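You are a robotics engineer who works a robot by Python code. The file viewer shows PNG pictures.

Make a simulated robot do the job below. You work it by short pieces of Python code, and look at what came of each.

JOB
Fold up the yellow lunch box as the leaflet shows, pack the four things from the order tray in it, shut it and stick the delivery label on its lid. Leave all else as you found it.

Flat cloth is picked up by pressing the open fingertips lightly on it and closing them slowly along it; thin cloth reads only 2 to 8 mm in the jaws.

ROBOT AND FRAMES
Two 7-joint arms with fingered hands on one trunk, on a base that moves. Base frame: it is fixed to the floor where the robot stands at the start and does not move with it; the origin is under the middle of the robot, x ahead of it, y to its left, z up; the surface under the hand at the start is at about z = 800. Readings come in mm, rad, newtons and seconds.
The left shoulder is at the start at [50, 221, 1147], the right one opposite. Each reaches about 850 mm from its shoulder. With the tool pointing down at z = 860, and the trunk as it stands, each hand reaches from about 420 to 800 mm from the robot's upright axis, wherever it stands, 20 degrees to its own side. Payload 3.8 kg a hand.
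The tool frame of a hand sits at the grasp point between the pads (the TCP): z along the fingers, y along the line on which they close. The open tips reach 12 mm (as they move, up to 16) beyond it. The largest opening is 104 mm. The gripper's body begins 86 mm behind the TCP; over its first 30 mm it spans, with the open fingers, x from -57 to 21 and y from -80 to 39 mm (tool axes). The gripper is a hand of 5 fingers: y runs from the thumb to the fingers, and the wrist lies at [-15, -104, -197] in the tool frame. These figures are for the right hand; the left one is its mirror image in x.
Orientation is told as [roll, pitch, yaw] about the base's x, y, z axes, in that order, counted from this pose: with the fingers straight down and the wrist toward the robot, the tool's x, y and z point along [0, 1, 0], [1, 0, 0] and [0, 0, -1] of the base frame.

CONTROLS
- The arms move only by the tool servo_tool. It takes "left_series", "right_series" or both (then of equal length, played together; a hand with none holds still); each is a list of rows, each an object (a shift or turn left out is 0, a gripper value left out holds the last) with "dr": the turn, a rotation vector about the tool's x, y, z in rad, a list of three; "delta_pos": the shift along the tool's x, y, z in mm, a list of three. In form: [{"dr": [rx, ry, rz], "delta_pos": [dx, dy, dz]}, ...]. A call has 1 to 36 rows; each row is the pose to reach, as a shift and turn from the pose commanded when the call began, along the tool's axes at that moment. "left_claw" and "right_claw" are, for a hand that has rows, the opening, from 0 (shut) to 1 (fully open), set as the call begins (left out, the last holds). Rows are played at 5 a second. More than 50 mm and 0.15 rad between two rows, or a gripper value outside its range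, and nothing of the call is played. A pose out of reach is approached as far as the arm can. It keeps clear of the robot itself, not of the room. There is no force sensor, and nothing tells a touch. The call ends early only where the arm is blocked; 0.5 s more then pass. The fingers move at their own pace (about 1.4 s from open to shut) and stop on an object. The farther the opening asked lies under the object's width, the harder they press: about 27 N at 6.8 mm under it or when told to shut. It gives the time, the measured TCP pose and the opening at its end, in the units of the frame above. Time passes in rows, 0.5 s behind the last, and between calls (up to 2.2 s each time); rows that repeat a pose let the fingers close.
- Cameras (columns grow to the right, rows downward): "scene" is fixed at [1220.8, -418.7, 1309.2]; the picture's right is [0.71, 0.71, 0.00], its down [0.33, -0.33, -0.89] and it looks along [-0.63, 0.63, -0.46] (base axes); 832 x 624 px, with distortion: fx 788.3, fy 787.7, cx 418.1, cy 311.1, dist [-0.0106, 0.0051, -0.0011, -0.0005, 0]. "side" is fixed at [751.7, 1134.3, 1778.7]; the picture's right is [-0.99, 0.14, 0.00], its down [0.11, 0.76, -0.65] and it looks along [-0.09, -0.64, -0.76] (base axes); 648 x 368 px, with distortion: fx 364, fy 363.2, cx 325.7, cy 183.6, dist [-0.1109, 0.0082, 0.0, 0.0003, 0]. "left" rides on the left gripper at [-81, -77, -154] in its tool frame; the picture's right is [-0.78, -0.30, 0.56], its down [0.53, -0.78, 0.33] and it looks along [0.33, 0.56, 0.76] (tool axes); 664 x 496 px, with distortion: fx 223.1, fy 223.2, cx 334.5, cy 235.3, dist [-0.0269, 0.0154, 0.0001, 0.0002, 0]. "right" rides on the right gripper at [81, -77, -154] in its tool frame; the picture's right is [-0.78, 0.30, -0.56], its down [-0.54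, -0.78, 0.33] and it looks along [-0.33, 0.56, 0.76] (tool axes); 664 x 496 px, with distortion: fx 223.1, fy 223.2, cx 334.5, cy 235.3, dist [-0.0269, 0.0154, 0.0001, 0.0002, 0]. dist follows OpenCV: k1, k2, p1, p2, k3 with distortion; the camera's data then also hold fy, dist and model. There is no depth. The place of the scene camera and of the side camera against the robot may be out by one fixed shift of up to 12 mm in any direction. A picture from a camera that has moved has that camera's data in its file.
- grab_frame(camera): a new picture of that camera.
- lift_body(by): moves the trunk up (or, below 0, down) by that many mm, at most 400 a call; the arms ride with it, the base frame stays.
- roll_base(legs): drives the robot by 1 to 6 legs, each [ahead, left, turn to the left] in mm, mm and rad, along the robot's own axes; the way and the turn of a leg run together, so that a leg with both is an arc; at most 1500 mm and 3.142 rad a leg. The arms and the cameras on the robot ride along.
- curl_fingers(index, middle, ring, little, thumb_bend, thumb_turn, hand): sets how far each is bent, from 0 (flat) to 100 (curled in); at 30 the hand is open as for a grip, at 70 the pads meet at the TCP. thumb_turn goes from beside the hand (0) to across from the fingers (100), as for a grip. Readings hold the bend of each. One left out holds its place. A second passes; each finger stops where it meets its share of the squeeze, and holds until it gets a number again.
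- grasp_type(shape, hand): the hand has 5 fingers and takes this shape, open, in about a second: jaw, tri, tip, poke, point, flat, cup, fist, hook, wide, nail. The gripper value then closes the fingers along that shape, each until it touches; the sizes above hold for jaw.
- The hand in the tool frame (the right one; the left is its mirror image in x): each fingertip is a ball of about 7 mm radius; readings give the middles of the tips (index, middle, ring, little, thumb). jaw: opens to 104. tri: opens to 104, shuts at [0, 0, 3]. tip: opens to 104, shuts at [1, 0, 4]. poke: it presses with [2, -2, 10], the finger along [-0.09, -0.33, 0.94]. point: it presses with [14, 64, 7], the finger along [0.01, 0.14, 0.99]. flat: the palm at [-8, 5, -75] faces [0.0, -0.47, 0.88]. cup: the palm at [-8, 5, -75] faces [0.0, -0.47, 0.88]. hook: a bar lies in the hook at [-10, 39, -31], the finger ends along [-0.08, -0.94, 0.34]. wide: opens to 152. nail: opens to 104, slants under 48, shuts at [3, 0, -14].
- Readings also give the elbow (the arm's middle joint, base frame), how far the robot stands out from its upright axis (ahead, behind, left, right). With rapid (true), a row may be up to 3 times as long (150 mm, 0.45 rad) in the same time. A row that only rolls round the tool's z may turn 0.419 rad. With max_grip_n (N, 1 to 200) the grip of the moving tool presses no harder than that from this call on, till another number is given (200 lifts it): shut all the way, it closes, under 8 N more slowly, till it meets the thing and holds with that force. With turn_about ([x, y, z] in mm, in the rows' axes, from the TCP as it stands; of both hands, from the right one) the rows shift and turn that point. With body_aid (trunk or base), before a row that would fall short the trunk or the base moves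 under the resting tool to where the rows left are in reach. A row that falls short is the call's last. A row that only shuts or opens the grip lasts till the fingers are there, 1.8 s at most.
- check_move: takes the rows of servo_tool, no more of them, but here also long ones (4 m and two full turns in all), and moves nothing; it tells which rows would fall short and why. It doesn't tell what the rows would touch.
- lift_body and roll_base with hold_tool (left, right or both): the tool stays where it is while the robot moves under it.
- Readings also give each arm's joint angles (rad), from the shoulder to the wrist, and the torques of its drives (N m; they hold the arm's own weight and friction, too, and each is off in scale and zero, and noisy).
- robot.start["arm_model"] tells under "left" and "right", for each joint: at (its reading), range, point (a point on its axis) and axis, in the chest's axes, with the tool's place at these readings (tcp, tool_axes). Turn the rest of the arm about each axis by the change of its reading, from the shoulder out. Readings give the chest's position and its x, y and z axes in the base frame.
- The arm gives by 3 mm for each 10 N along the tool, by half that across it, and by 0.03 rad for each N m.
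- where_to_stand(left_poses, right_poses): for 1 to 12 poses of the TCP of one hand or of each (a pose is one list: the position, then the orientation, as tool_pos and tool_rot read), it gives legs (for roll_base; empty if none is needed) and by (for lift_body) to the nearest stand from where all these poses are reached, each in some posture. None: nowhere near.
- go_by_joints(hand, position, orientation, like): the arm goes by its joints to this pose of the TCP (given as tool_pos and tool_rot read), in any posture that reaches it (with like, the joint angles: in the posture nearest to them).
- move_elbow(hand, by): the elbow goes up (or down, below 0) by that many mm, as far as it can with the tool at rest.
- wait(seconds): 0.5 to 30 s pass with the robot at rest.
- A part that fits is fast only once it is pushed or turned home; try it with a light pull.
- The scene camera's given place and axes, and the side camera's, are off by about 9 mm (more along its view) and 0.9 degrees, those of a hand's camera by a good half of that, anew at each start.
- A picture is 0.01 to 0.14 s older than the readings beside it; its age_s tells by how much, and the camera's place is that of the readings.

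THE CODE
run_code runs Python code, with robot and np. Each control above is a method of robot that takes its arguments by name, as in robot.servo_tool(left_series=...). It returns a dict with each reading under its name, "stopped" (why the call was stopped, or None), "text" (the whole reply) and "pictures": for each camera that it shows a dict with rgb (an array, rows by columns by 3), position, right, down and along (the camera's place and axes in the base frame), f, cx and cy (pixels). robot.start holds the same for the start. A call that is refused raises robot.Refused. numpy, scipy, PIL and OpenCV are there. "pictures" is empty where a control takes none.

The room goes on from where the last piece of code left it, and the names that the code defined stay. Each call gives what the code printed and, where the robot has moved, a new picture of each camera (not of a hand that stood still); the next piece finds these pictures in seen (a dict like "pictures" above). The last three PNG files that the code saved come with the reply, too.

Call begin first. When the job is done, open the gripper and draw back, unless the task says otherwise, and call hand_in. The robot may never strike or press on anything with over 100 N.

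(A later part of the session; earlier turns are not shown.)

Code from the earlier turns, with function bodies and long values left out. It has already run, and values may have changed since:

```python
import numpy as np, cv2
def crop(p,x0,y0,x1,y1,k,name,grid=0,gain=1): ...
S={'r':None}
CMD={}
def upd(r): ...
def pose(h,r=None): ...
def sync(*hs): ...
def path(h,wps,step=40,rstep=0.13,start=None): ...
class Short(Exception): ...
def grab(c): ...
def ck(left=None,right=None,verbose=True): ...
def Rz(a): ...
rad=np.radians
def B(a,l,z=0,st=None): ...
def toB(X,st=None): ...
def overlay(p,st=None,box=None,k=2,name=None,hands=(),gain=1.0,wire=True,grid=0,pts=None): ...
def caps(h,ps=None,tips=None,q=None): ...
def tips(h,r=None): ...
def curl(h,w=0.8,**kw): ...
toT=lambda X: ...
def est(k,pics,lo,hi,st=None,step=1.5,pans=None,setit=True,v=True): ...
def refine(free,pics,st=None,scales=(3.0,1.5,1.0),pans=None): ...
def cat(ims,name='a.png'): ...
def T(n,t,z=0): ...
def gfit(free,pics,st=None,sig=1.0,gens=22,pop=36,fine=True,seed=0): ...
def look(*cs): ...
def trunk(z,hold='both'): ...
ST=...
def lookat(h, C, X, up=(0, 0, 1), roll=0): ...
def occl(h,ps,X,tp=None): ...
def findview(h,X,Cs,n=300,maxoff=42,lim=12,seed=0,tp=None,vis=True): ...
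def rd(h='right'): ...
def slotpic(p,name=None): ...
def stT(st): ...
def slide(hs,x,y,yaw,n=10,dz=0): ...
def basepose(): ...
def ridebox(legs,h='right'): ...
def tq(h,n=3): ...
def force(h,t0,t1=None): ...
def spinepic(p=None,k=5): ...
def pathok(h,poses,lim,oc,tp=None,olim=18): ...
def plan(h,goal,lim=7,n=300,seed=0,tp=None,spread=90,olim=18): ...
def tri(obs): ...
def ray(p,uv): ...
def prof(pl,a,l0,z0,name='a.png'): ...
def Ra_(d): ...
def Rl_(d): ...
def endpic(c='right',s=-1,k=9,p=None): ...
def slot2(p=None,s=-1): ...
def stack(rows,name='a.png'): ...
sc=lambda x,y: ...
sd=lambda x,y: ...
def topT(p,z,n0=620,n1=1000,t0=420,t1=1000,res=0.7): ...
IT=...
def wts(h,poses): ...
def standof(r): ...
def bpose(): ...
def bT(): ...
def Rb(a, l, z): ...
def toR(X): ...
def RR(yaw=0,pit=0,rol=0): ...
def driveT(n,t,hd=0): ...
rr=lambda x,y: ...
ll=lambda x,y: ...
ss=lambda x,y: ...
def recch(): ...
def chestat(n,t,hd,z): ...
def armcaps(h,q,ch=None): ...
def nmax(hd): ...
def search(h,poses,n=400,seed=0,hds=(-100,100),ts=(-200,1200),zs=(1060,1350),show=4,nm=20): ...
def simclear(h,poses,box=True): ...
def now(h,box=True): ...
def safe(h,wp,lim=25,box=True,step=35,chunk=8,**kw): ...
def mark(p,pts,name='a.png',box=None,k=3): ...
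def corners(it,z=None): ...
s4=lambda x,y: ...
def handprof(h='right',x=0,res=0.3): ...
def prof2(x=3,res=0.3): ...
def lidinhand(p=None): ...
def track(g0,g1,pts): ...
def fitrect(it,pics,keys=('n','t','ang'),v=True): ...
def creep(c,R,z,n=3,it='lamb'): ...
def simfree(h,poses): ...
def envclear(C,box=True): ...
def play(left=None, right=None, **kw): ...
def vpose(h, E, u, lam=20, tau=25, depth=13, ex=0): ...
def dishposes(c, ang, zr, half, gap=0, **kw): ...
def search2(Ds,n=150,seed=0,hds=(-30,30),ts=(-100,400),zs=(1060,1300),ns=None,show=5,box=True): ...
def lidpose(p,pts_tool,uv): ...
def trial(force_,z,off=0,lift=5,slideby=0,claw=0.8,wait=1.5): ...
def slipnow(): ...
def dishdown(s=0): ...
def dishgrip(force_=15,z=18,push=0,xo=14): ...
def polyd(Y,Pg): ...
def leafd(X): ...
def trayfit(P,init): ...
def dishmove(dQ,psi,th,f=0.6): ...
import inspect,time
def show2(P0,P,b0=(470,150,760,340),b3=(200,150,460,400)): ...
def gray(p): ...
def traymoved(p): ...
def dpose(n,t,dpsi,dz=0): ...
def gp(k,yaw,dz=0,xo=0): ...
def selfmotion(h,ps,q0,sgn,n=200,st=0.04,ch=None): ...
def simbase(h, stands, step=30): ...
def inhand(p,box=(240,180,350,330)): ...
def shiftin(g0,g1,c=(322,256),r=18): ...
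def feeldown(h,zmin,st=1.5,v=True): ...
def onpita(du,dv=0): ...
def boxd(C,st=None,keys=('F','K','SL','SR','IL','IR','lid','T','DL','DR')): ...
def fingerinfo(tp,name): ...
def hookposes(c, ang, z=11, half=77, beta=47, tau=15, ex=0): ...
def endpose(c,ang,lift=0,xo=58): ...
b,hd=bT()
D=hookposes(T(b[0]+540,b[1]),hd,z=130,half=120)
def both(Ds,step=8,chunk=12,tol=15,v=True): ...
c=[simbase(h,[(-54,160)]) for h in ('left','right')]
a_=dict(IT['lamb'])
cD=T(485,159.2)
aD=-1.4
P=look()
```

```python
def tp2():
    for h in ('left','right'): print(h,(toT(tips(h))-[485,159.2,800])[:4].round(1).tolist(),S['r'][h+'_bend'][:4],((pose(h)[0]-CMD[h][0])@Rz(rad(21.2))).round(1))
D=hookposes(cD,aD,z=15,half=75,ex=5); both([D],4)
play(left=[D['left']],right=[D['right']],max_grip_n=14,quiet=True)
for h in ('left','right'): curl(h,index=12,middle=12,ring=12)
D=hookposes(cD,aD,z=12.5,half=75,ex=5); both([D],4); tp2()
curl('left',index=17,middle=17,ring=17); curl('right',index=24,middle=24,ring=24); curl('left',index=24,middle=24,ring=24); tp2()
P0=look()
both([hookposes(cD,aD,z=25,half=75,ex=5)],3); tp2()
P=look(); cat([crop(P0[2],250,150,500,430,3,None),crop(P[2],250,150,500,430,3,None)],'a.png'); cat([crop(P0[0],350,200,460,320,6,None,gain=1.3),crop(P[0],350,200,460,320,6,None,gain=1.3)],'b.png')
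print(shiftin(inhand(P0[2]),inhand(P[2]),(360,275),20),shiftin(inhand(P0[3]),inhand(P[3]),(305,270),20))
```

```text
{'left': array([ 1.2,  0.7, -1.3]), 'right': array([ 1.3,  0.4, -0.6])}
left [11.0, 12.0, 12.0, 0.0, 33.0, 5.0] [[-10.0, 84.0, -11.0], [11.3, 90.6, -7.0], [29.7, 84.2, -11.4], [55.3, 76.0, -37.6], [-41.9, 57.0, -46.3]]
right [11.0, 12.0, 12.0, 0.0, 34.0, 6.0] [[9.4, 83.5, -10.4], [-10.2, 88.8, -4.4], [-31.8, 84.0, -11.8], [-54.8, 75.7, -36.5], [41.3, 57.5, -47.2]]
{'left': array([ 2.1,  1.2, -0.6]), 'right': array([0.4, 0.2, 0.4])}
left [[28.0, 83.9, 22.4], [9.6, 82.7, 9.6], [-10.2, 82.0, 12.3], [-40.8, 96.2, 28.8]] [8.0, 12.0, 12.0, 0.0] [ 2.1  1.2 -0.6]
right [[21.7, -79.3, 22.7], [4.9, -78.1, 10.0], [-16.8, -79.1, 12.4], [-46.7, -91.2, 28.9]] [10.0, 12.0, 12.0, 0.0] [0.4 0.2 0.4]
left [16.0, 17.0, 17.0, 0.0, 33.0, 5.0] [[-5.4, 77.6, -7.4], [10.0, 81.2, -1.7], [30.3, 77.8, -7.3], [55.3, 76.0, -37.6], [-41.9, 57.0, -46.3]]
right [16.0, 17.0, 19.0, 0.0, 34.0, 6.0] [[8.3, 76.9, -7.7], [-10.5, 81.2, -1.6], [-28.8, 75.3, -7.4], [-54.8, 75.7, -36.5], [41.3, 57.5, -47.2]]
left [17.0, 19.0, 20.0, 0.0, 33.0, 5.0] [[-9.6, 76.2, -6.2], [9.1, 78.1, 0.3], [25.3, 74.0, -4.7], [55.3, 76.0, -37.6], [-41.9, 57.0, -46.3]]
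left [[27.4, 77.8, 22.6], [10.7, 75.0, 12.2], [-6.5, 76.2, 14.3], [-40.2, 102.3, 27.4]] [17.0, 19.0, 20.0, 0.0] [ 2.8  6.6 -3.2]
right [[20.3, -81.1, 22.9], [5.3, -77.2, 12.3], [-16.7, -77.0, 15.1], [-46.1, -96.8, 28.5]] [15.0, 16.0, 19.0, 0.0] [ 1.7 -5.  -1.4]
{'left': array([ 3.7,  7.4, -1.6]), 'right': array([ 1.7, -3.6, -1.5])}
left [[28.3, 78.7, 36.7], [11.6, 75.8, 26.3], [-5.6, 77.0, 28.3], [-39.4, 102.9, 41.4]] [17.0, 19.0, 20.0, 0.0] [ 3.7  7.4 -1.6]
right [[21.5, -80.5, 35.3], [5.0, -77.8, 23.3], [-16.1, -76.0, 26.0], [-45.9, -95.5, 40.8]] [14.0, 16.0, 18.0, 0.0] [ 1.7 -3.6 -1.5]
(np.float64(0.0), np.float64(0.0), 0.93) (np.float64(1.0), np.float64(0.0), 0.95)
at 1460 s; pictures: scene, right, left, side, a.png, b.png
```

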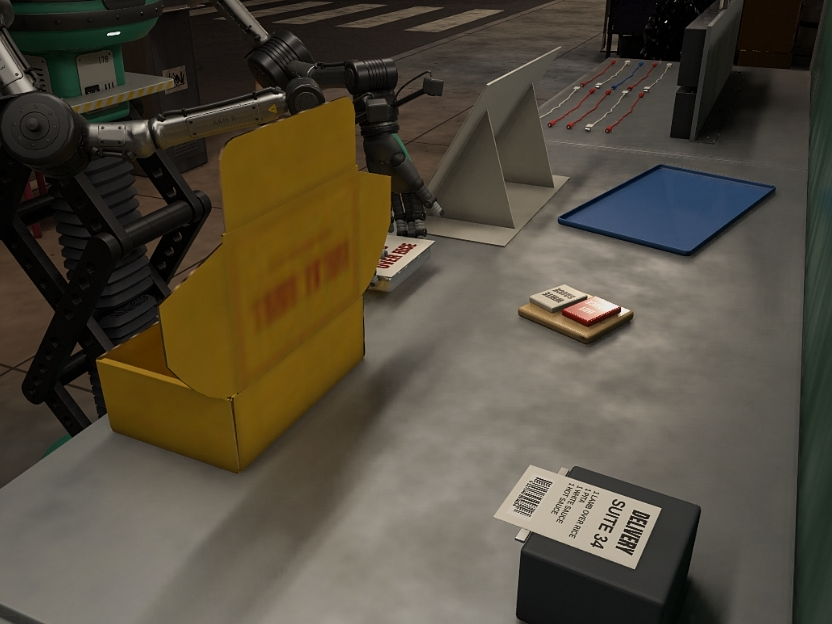

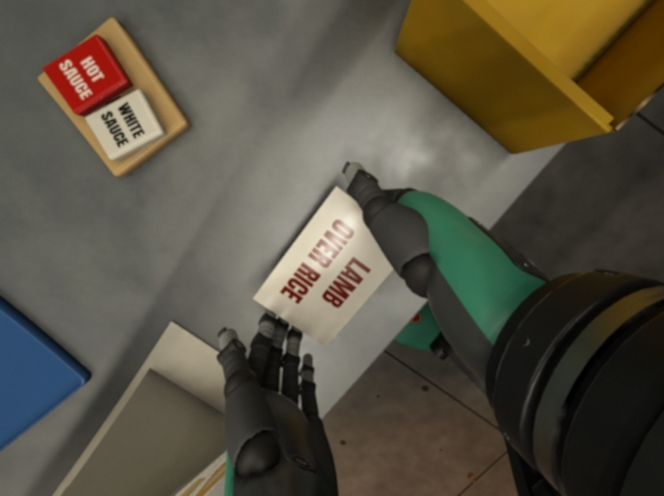

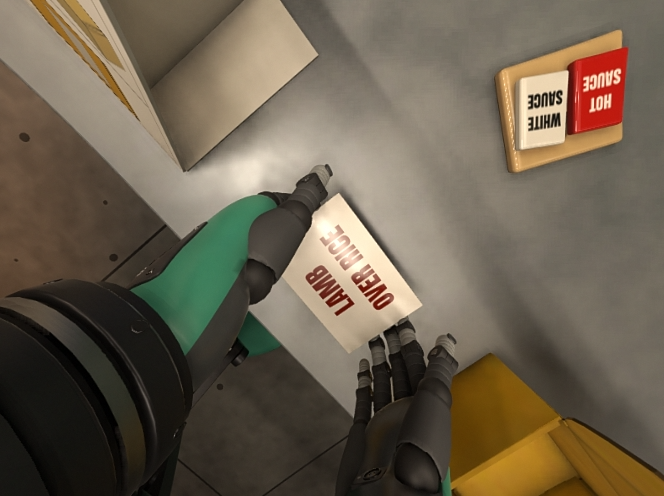

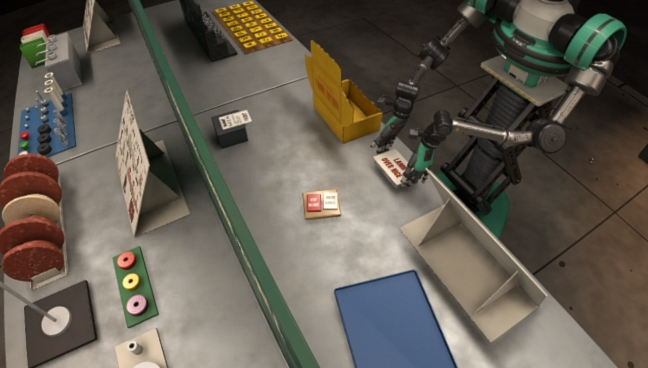

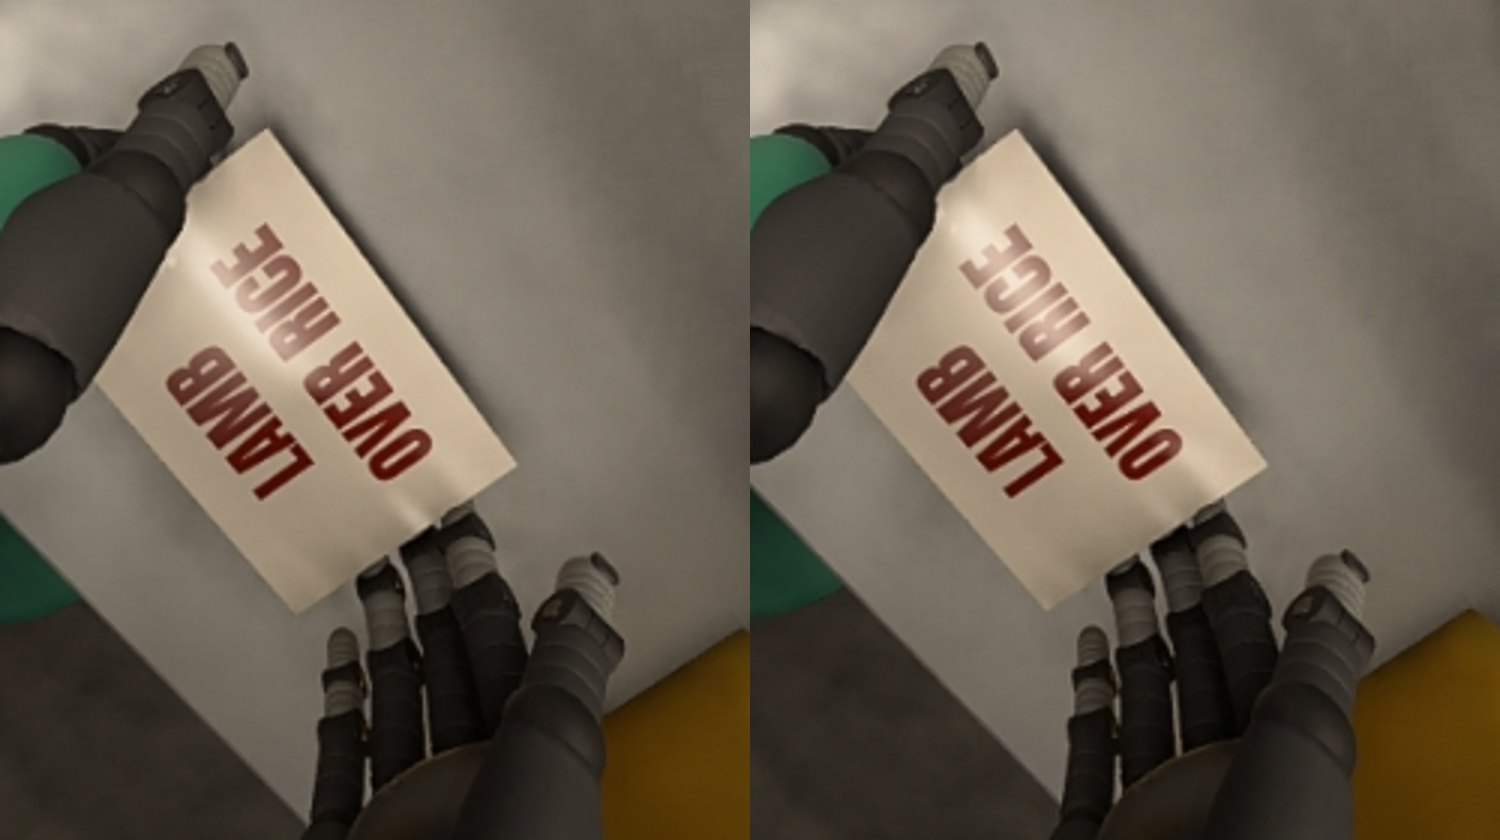

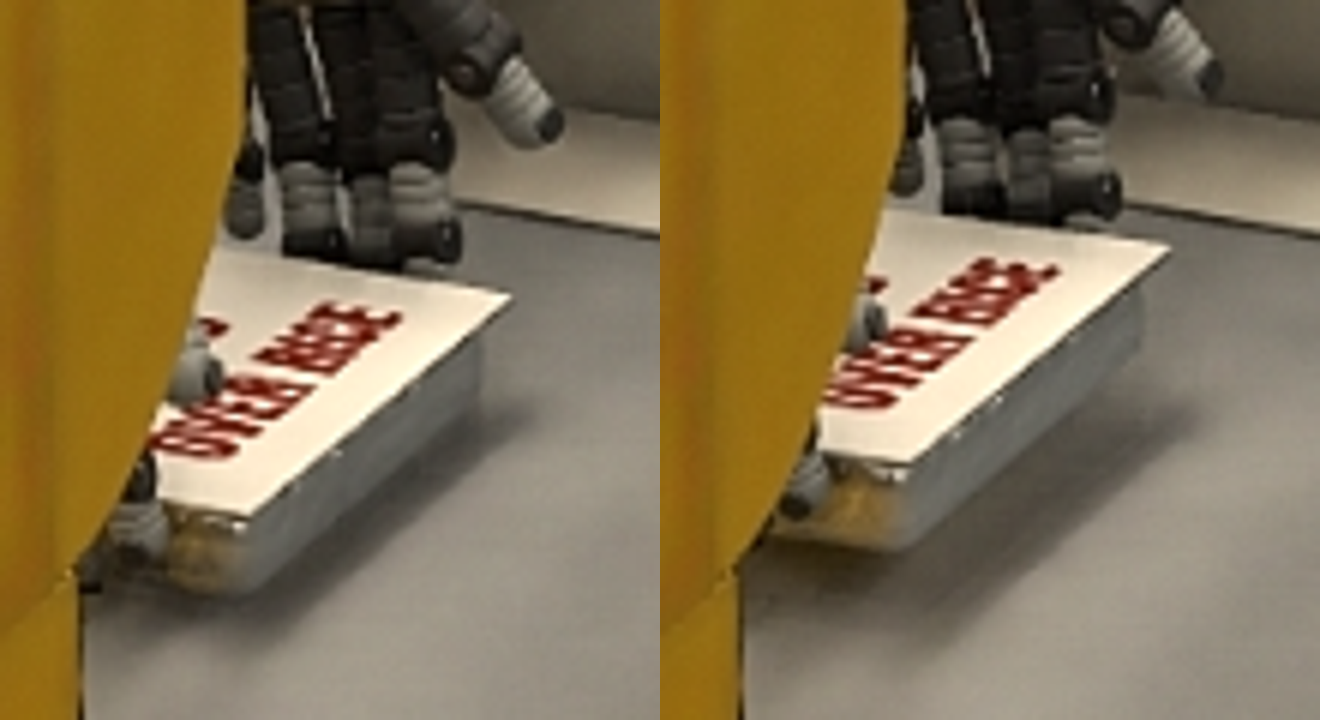

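```python
gL,gRr=inhand(P[2]),inhand(P[3])
def held():
    r=(shiftin(gL,inhand(grab('left')),(360,275),20),shiftin(gRr,inhand(grab('right')),(305,270),20)); d=np.linalg.norm(pose('left')[0]-pose('right')[0])
    print('slip',[tuple(float(v) for v in x) for x in r],'TCP gap',round(d,1),S['r']['left_bend'][:3],S['r']['right_bend'][:3]); return r
def ridekeep(n,t,hd):
    # base move that keeps the commanded poses (and so the preload) relative to the robot
    x0,y0,h0=S['r']['robot x, y, heading']; old={h:CMD[h] for h in ('left','right')}; m0={h:pose(h) for h in old}
    b=T(n,t); d=Rz(-(h0+rad(21.2+hd))/2)@np.array([b[0]-x0,b[1]-y0,0])
    r=upd(robot.roll_base(legs=[[float(d[0]),float(d[1]),float(rad(21.2+hd)-h0)]])); x1,y1,h1=r['robot x, y, heading']; Q=Rz(h1-h0)
    for h in old: CMD[h]=(Q@(old[h][0]-[x0,y0,0])+[x1,y1,0],Q@old[h][1])
    print(bT(),r['stopped'],{h:((pose(h)[0]-CMD[h][0])@Rz(rad(21.2))).round(1) for h in old})
held(); b,hd=bT(); ridekeep(b[0],b[1]-30,hd); held()
play(left=[CMD['left']]*2,right=[CMD['right']]*2,quiet=True,tol=15); held(); print({h:((pose(h)[0]-CMD[h][0])@Rz(rad(21.2))).round(1) for h in ('left','right')})
P=look(); st=refine([P[0],P[2],P[3]],['x','y','yaw']) if False else None
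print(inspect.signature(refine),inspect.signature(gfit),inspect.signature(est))
cat([overlay(P[3],ST,[330,0,664,250],3),overlay(P[0],ST,[80,80,420,490],2)])
```

```text
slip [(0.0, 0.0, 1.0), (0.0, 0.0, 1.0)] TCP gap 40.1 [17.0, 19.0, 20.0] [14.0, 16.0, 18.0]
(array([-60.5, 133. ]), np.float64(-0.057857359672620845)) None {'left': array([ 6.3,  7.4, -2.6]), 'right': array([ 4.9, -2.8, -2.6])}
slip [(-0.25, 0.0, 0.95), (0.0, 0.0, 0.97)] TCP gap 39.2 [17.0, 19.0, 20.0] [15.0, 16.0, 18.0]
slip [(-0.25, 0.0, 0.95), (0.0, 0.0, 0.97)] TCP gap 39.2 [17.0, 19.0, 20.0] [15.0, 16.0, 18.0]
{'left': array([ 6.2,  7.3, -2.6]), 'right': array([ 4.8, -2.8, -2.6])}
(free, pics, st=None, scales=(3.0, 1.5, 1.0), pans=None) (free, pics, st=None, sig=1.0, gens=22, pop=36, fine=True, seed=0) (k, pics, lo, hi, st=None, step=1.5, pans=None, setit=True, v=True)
at 1463 s; pictures: scene, right, left, side, a.png
```

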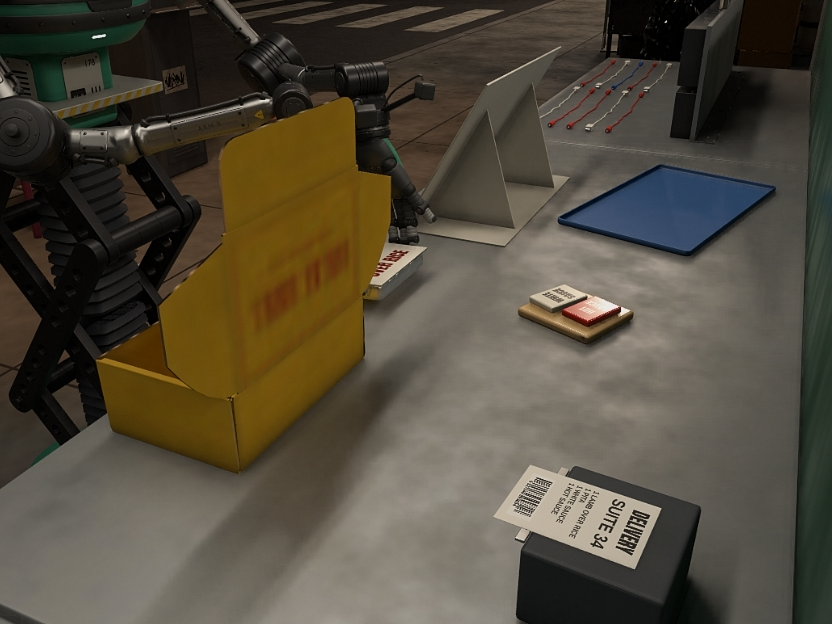

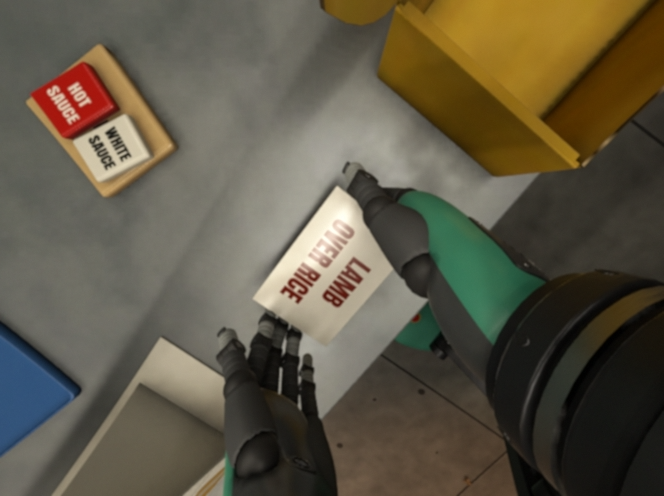

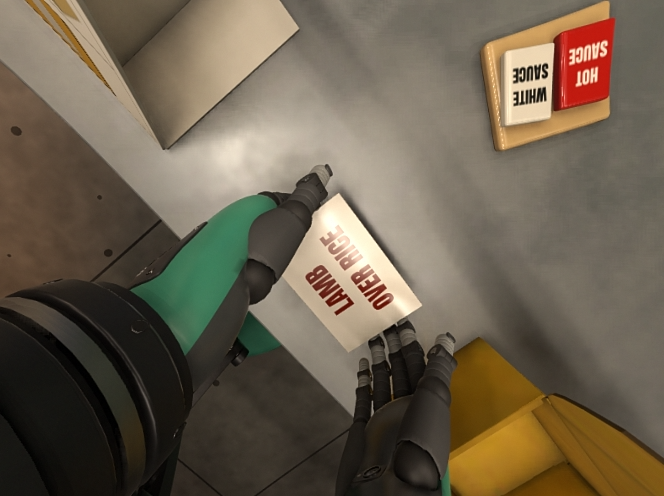

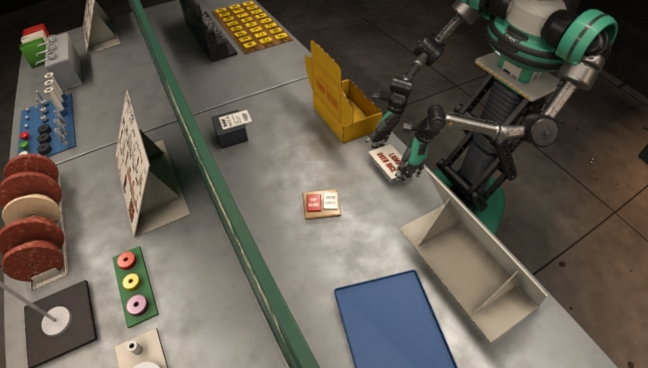

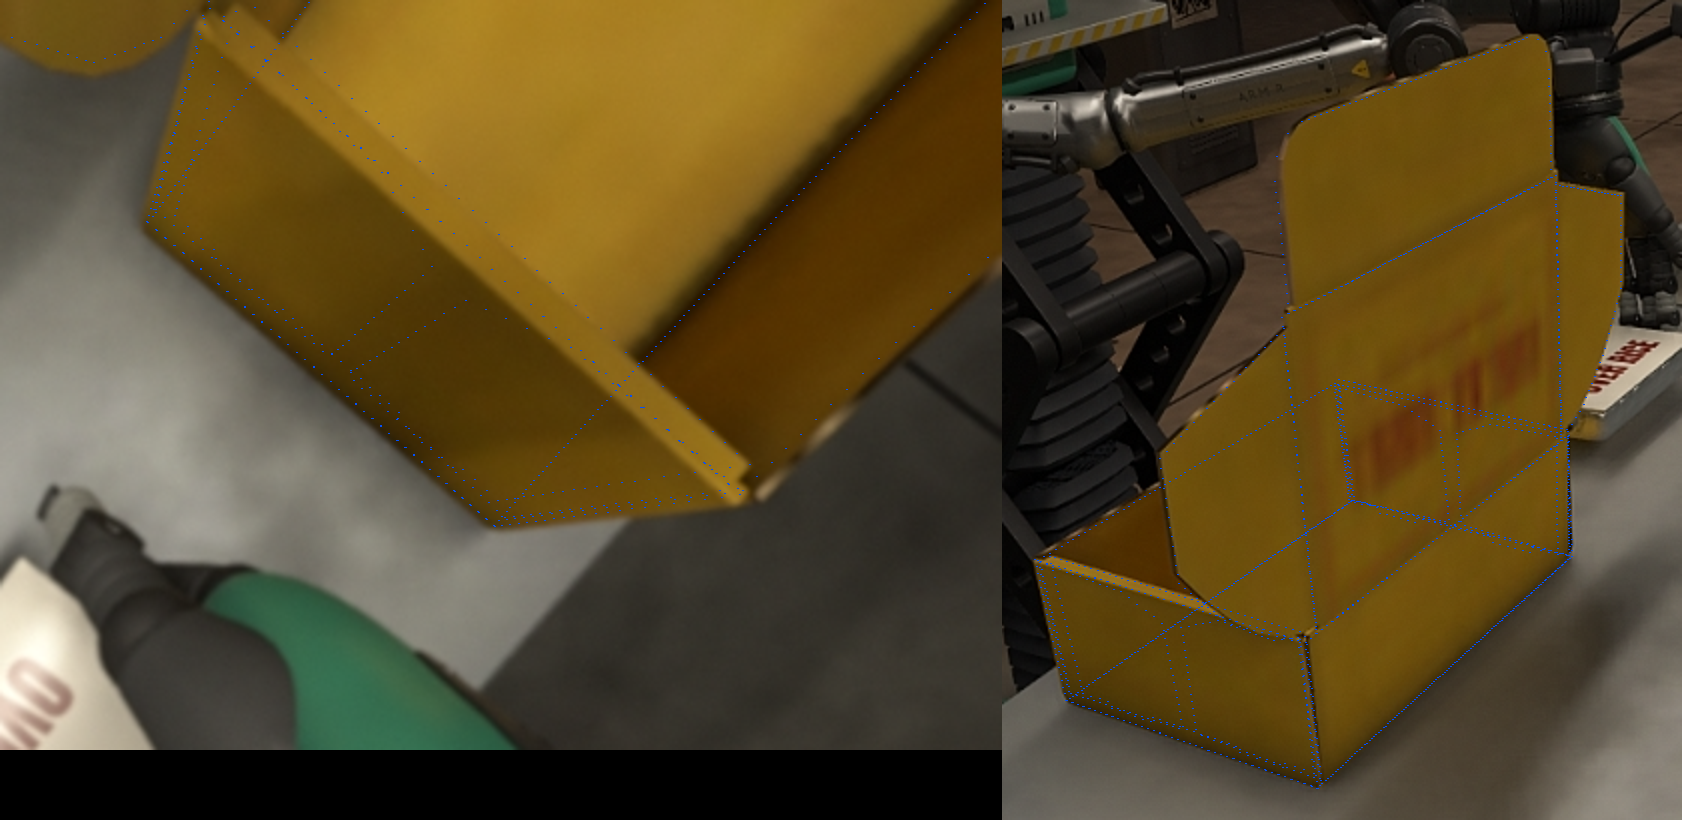

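```python
def shift2(d,step=6,**kw): both([{h:(CMD[h][0]+d,CMD[h][1]) for h in ('left','right')}],step,**kw)
shift2(np.array([0,0,45.]),5); held(); shift2(np.array([0,0,47.]),5); held()
def dishc():
    return np.mean([tips(h)[:3] for h in ('left','right')],(0,1))
P=look(); Dd=dict(IT['lamb'],c=tuple(toT(dishc())[:2]-[6,0]),top=dishc()[2]+12); fitrect(Dd,[P[2],P[3]],keys=('n','t','ang','top'))
print(toT(dishc()),S['r']['left_joint angles'],S['r']['right_joint angles'])
b,hd=bT(); tgt=toT(B(0,0,0))[:2]; mv_=tgt-np.array(Dd['c']); print(mv_)
print([simbase(h,[b+mv_],10) for h in ('left','right')])
cat([mark(P[2],corners(Dd),None,None,3),mark(P[3],corners(Dd),None,None,3)])
```

```text
{'left': array([ 5.,  6., -3.]), 'right': array([ 3.9, -2.9, -2.3])}
slip [(-0.25, 0.25, 0.96), (0.5, -0.75, 0.98)] TCP gap 37.9 [17.0, 19.0, 20.0] [13.0, 15.0, 17.0]
{'left': array([ 4.5,  6.2, -3.9]), 'right': array([ 5.7, -2.6, -2.3])}
slip [(-0.5, -0.25, 0.95), (0.75, 0.25, 0.97)] TCP gap 37.8 [16.0, 18.0, 19.0] [14.0, 16.0, 18.0]
{'c': (484.4, 128.9), 'ang': -91.4, 'L': 149.4, 'W': 100.2, 'top': 932.3} score 24.1
[491.1 128.3 920. ] [0.745, 0.222, -0.642, 1.517, 0.579, -1.665, 2.183] [0.717, 0.216, -0.62, 1.552, 0.541, -1.682, 2.236]
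[  -6.7 -321.1]
[{'leaf': (127, 'middle1'), 'table': (187, 'palm'), 'wall': (517, 'cam'), 'printer': (389, 'thumb3'), 'box': (20, 'middle3')}, {'leaf': (292, 'thumb1'), 'table': (188, 'palm'), 'wall': (520, 'cam'), 'printer': (356, 'thumb3'), 'box': (19, 'middle3')}]
at 1468 s; pictures: scene, right, left, side, a.png
```

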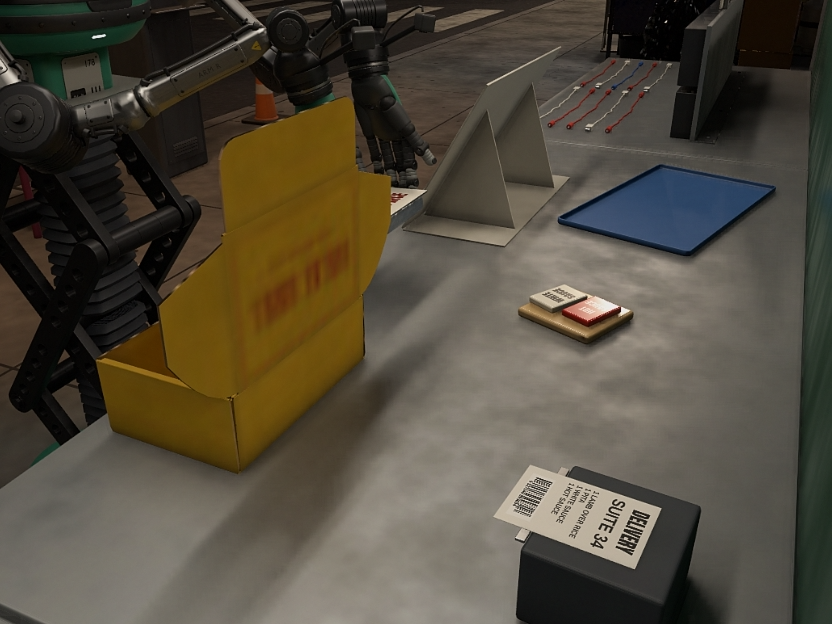

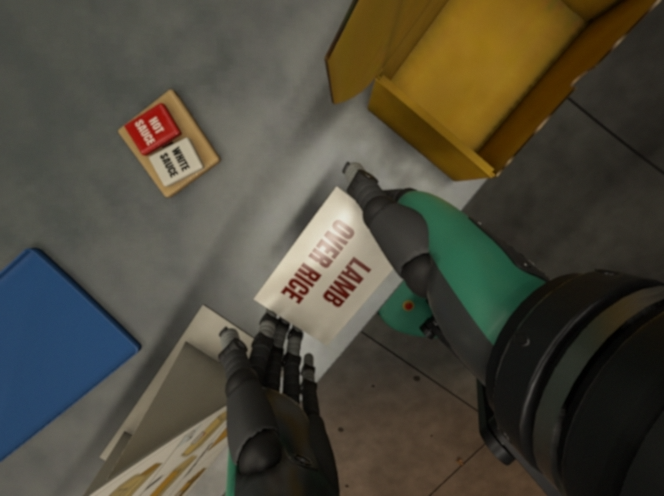

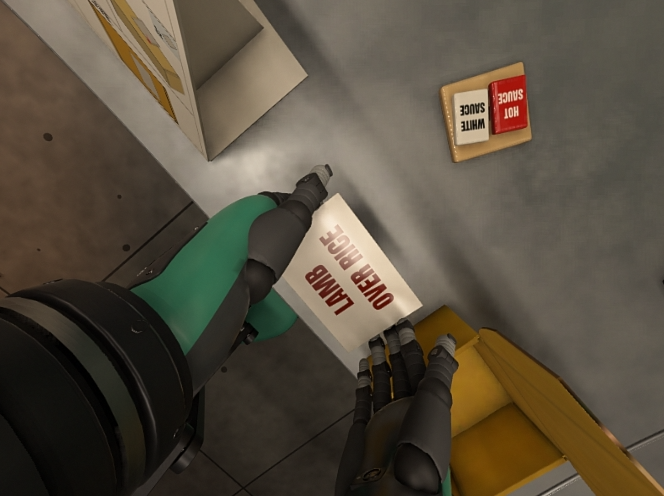

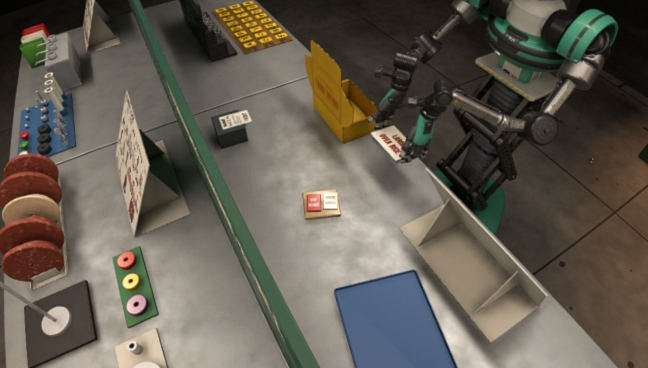

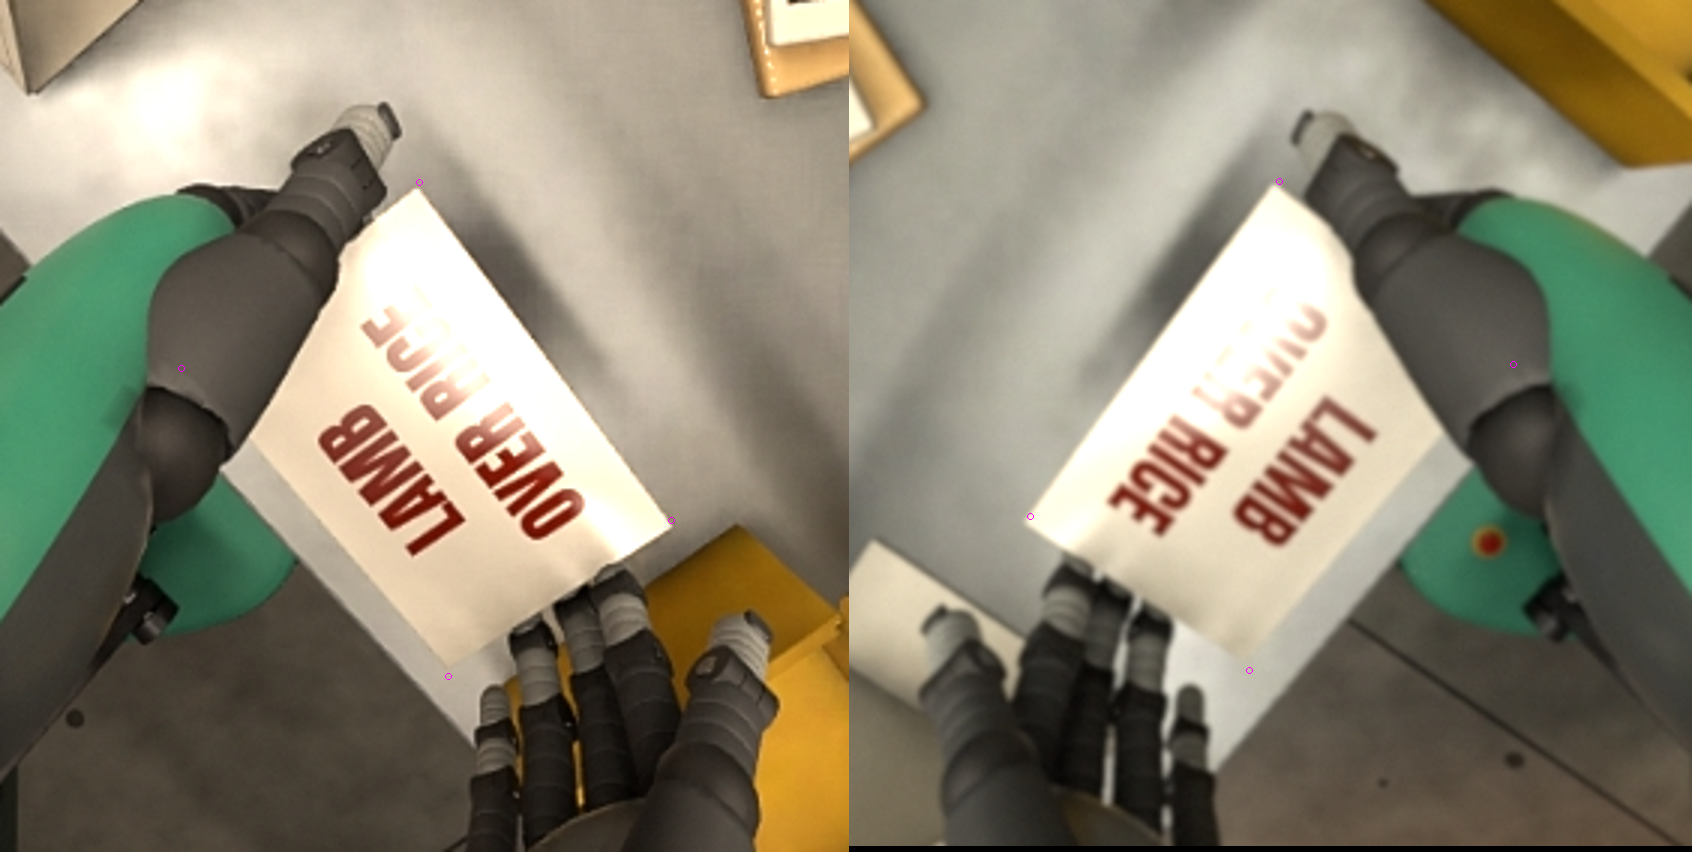

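```python
shift2(np.array([0,0,16.]),5); held()
b,hd=bT(); ridekeep(b[0]+mv_[0]-3,b[1]+mv_[1],-0.8); held()
P=look(); Dd.update(c=tuple(toT(dishc())[:2]-[6,0]),top=dishc()[2]+11); fitrect(Dd,[P[2],P[3]],keys=('n','t','ang','top'))
print('dish in box',toB(T(*Dd['c'],Dd['top']-800)))
for h in ('left','right'): print(h,toB(tips(h)).round(1).tolist(),boxd(caps(h),keys=('F','K','IL','IR','lid','T','DL','DR')))
cat([overlay(P[2],ST,[150,50,560,450],2.2),overlay(P[3],ST,[100,50,510,450],2.2)])
```

```text
{'left': array([ 6. ,  7.4, -2. ]), 'right': array([ 4.5, -2.2, -1.5])}
slip [(-0.5, -0.25, 0.93), (0.5, 0.0, 0.96)] TCP gap 38.6 [16.0, 18.0, 19.0] [14.0, 16.0, 17.0]
(array([ -67.9, -195.4]), np.float64(-0.6308151548034466)) None {'left': array([ 5. , 13.8, -1. ]), 'right': array([ 3.7,  4.1, -1. ])}
slip [(-1.25, -0.5, 0.85), (0.25, -0.25, 0.88)] TCP gap 38.8 [16.0, 18.0, 19.0] [14.0, 16.0, 18.0]
{'c': (477.3, -197.2), 'ang': -93.5, 'L': 149.4, 'W': 100.2, 'top': 948.5} score 30.0
dish in box [ -0.2  -5.  148.5]
left [[24.7, 72.9, 145.5], [7.6, 71.1, 134.5], [-9.1, 70.0, 137.0], [-44.4, 94.6, 149.7], [44.6, 88.0, 193.4]] {'F': (67.6, 'little3'), 'K': (77.9, 'index3'), 'IL': (58.5, 'little3'), 'IR': (190.1, 'ring3'), 'lid': (36.8, 'thumb3'), 'T': (50.2, 'cam'), 'DL': (45.1, 'thumb3'), 'DR': (181.6, 'thumb1')}
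right [[21.5, -85.1, 143.4], [4.4, -82.3, 133.0], [-15.9, -81.8, 134.5], [-44.8, -102.3, 149.2], [42.9, -97.9, 193.6]] {'F': (67.0, 'little3'), 'K': (78.9, 'index3'), 'IL': (201.0, 'ring3'), 'IR': (51.2, 'middle3'), 'lid': (38.6, 'thumb3'), 'T': (51.1, 'cam'), 'DL': (190.1, 'thumb1'), 'DR': (42.2, 'thumb3')}
at 1491 s; pictures: scene, right, left, side, a.png
```

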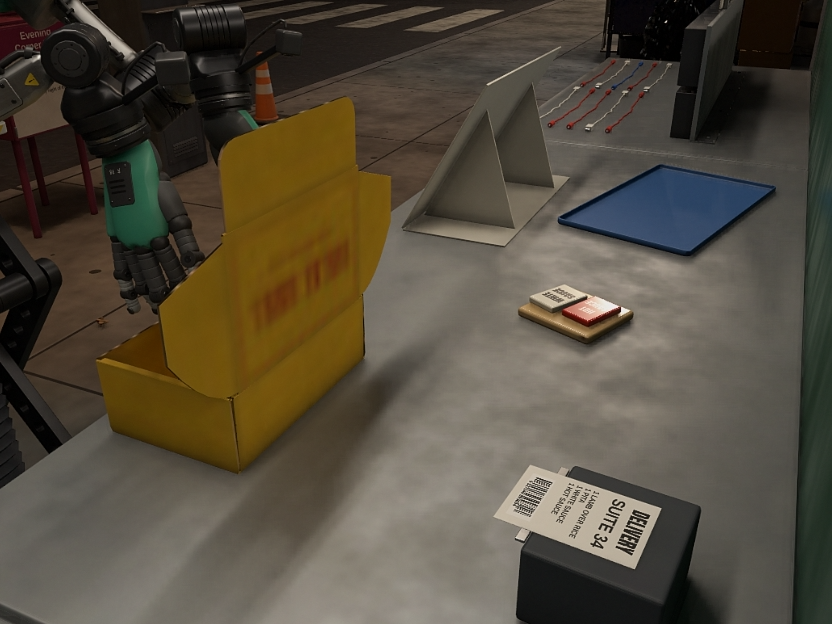

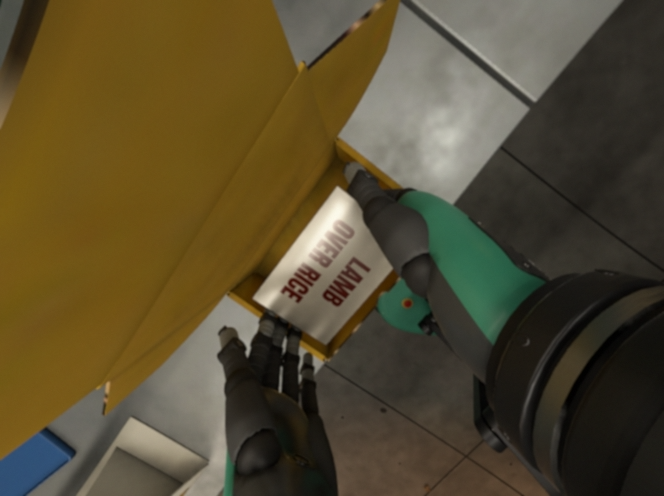

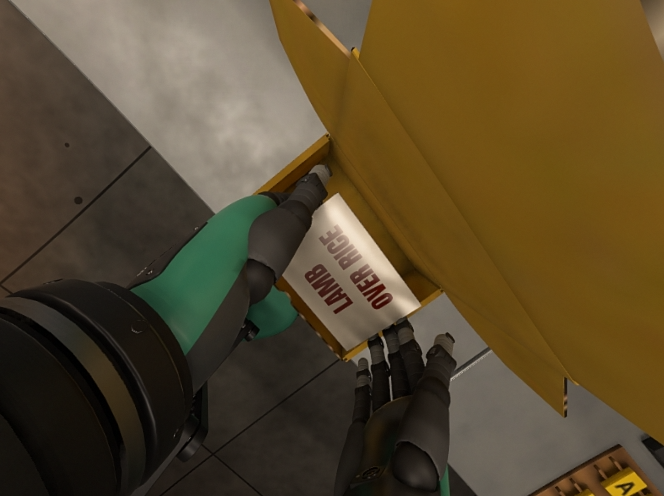

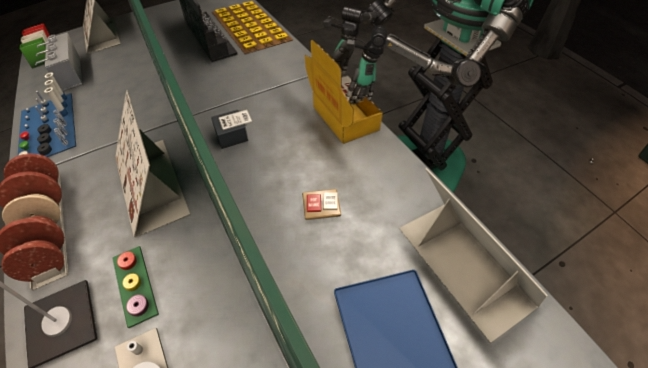

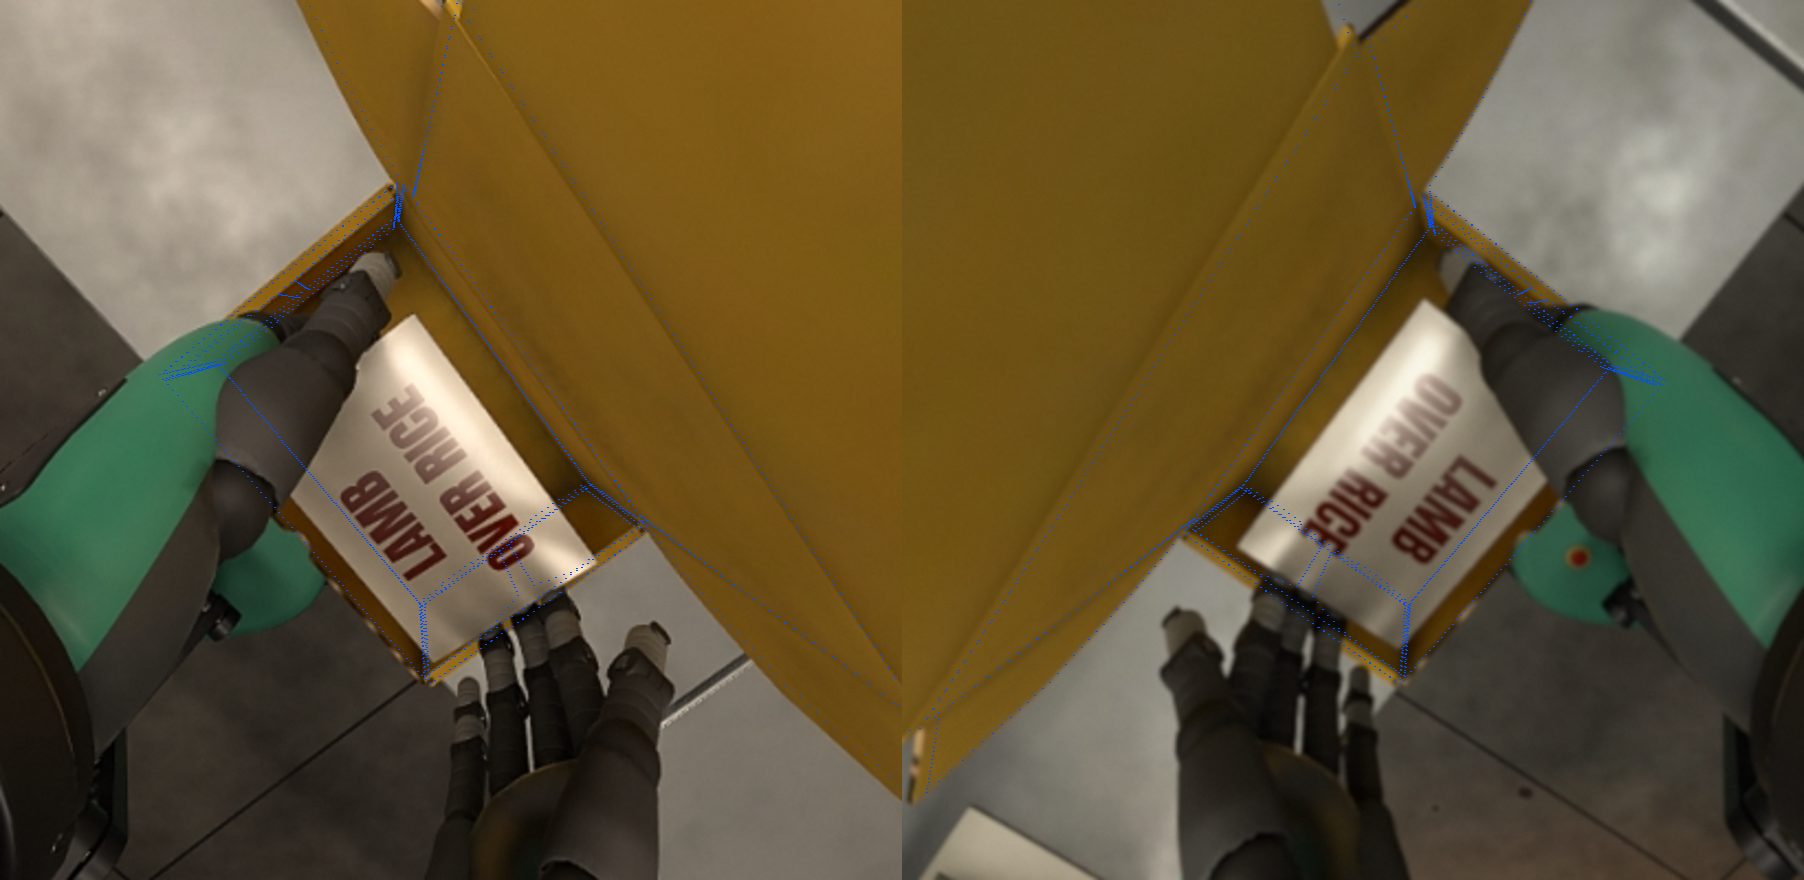

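```python
d=B(9,5,0)-B(0,0,0); shift2(d,4)
for dz in (60,90,120):
    print(dz,[min((v[0],k,v[1]) for k,v in boxd(caps(h,(pose(h)[0]-[0,0,dz],pose(h)[1])),keys=('F','K','IL','IR','lid','T','DL','DR')).items()) for h in ('left','right')])
shift2(np.array([0,0,-45.]),5); held(); shift2(np.array([0,0,-35.]),5); held()
for h in ('left','right'): print(h,toB(tips(h)).round(1).tolist())
P=look(); cat([overlay(P[2],ST,[150,50,560,450],2.2),overlay(P[3],ST,[100,50,510,450],2.2)])
```

```text
{'left': array([ 5.8, 11.6, -1.9]), 'right': array([ 3.9,  2.3, -2.9])}
60 [(16.7, 'IL', 'little3'), (15.3, 'IR', 'little3')]
90 [(14.9, 'IL', 'middle1'), (11.1, 'IR', 'middle1')]
120 [(10.7, 'IL', 'palm'), (7.8, 'IR', 'palm')]
{'left': array([ 7.4, 12.5, -1.5]), 'right': array([ 4.9,  2.4, -0.1])}
slip [(-1.5, -0.5, 0.85), (0.25, 0.0, 0.88)] TCP gap 39.3 [16.0, 18.0, 19.0] [14.0, 16.0, 18.0]
{'left': array([ 4.5, 12.1, -2. ]), 'right': array([ 2.9,  2.8, -1.7])}
slip [(-1.5, -0.5, 0.85), (0.0, 0.5, 0.87)] TCP gap 38.4 [16.0, 18.0, 19.0] [15.0, 16.0, 18.0]
left [[33.5, 76.3, 64.7], [16.3, 74.5, 53.7], [-0.8, 74.7, 55.4], [-35.6, 98.1, 69.0], [53.4, 91.1, 112.7]]
right [[29.9, -80.3, 63.7], [12.8, -77.5, 50.6], [-7.5, -77.9, 55.1], [-36.5, -98.6, 68.5], [51.1, -94.2, 113.0]]
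at 1496 s; pictures: scene, right, left, side, a.png
```

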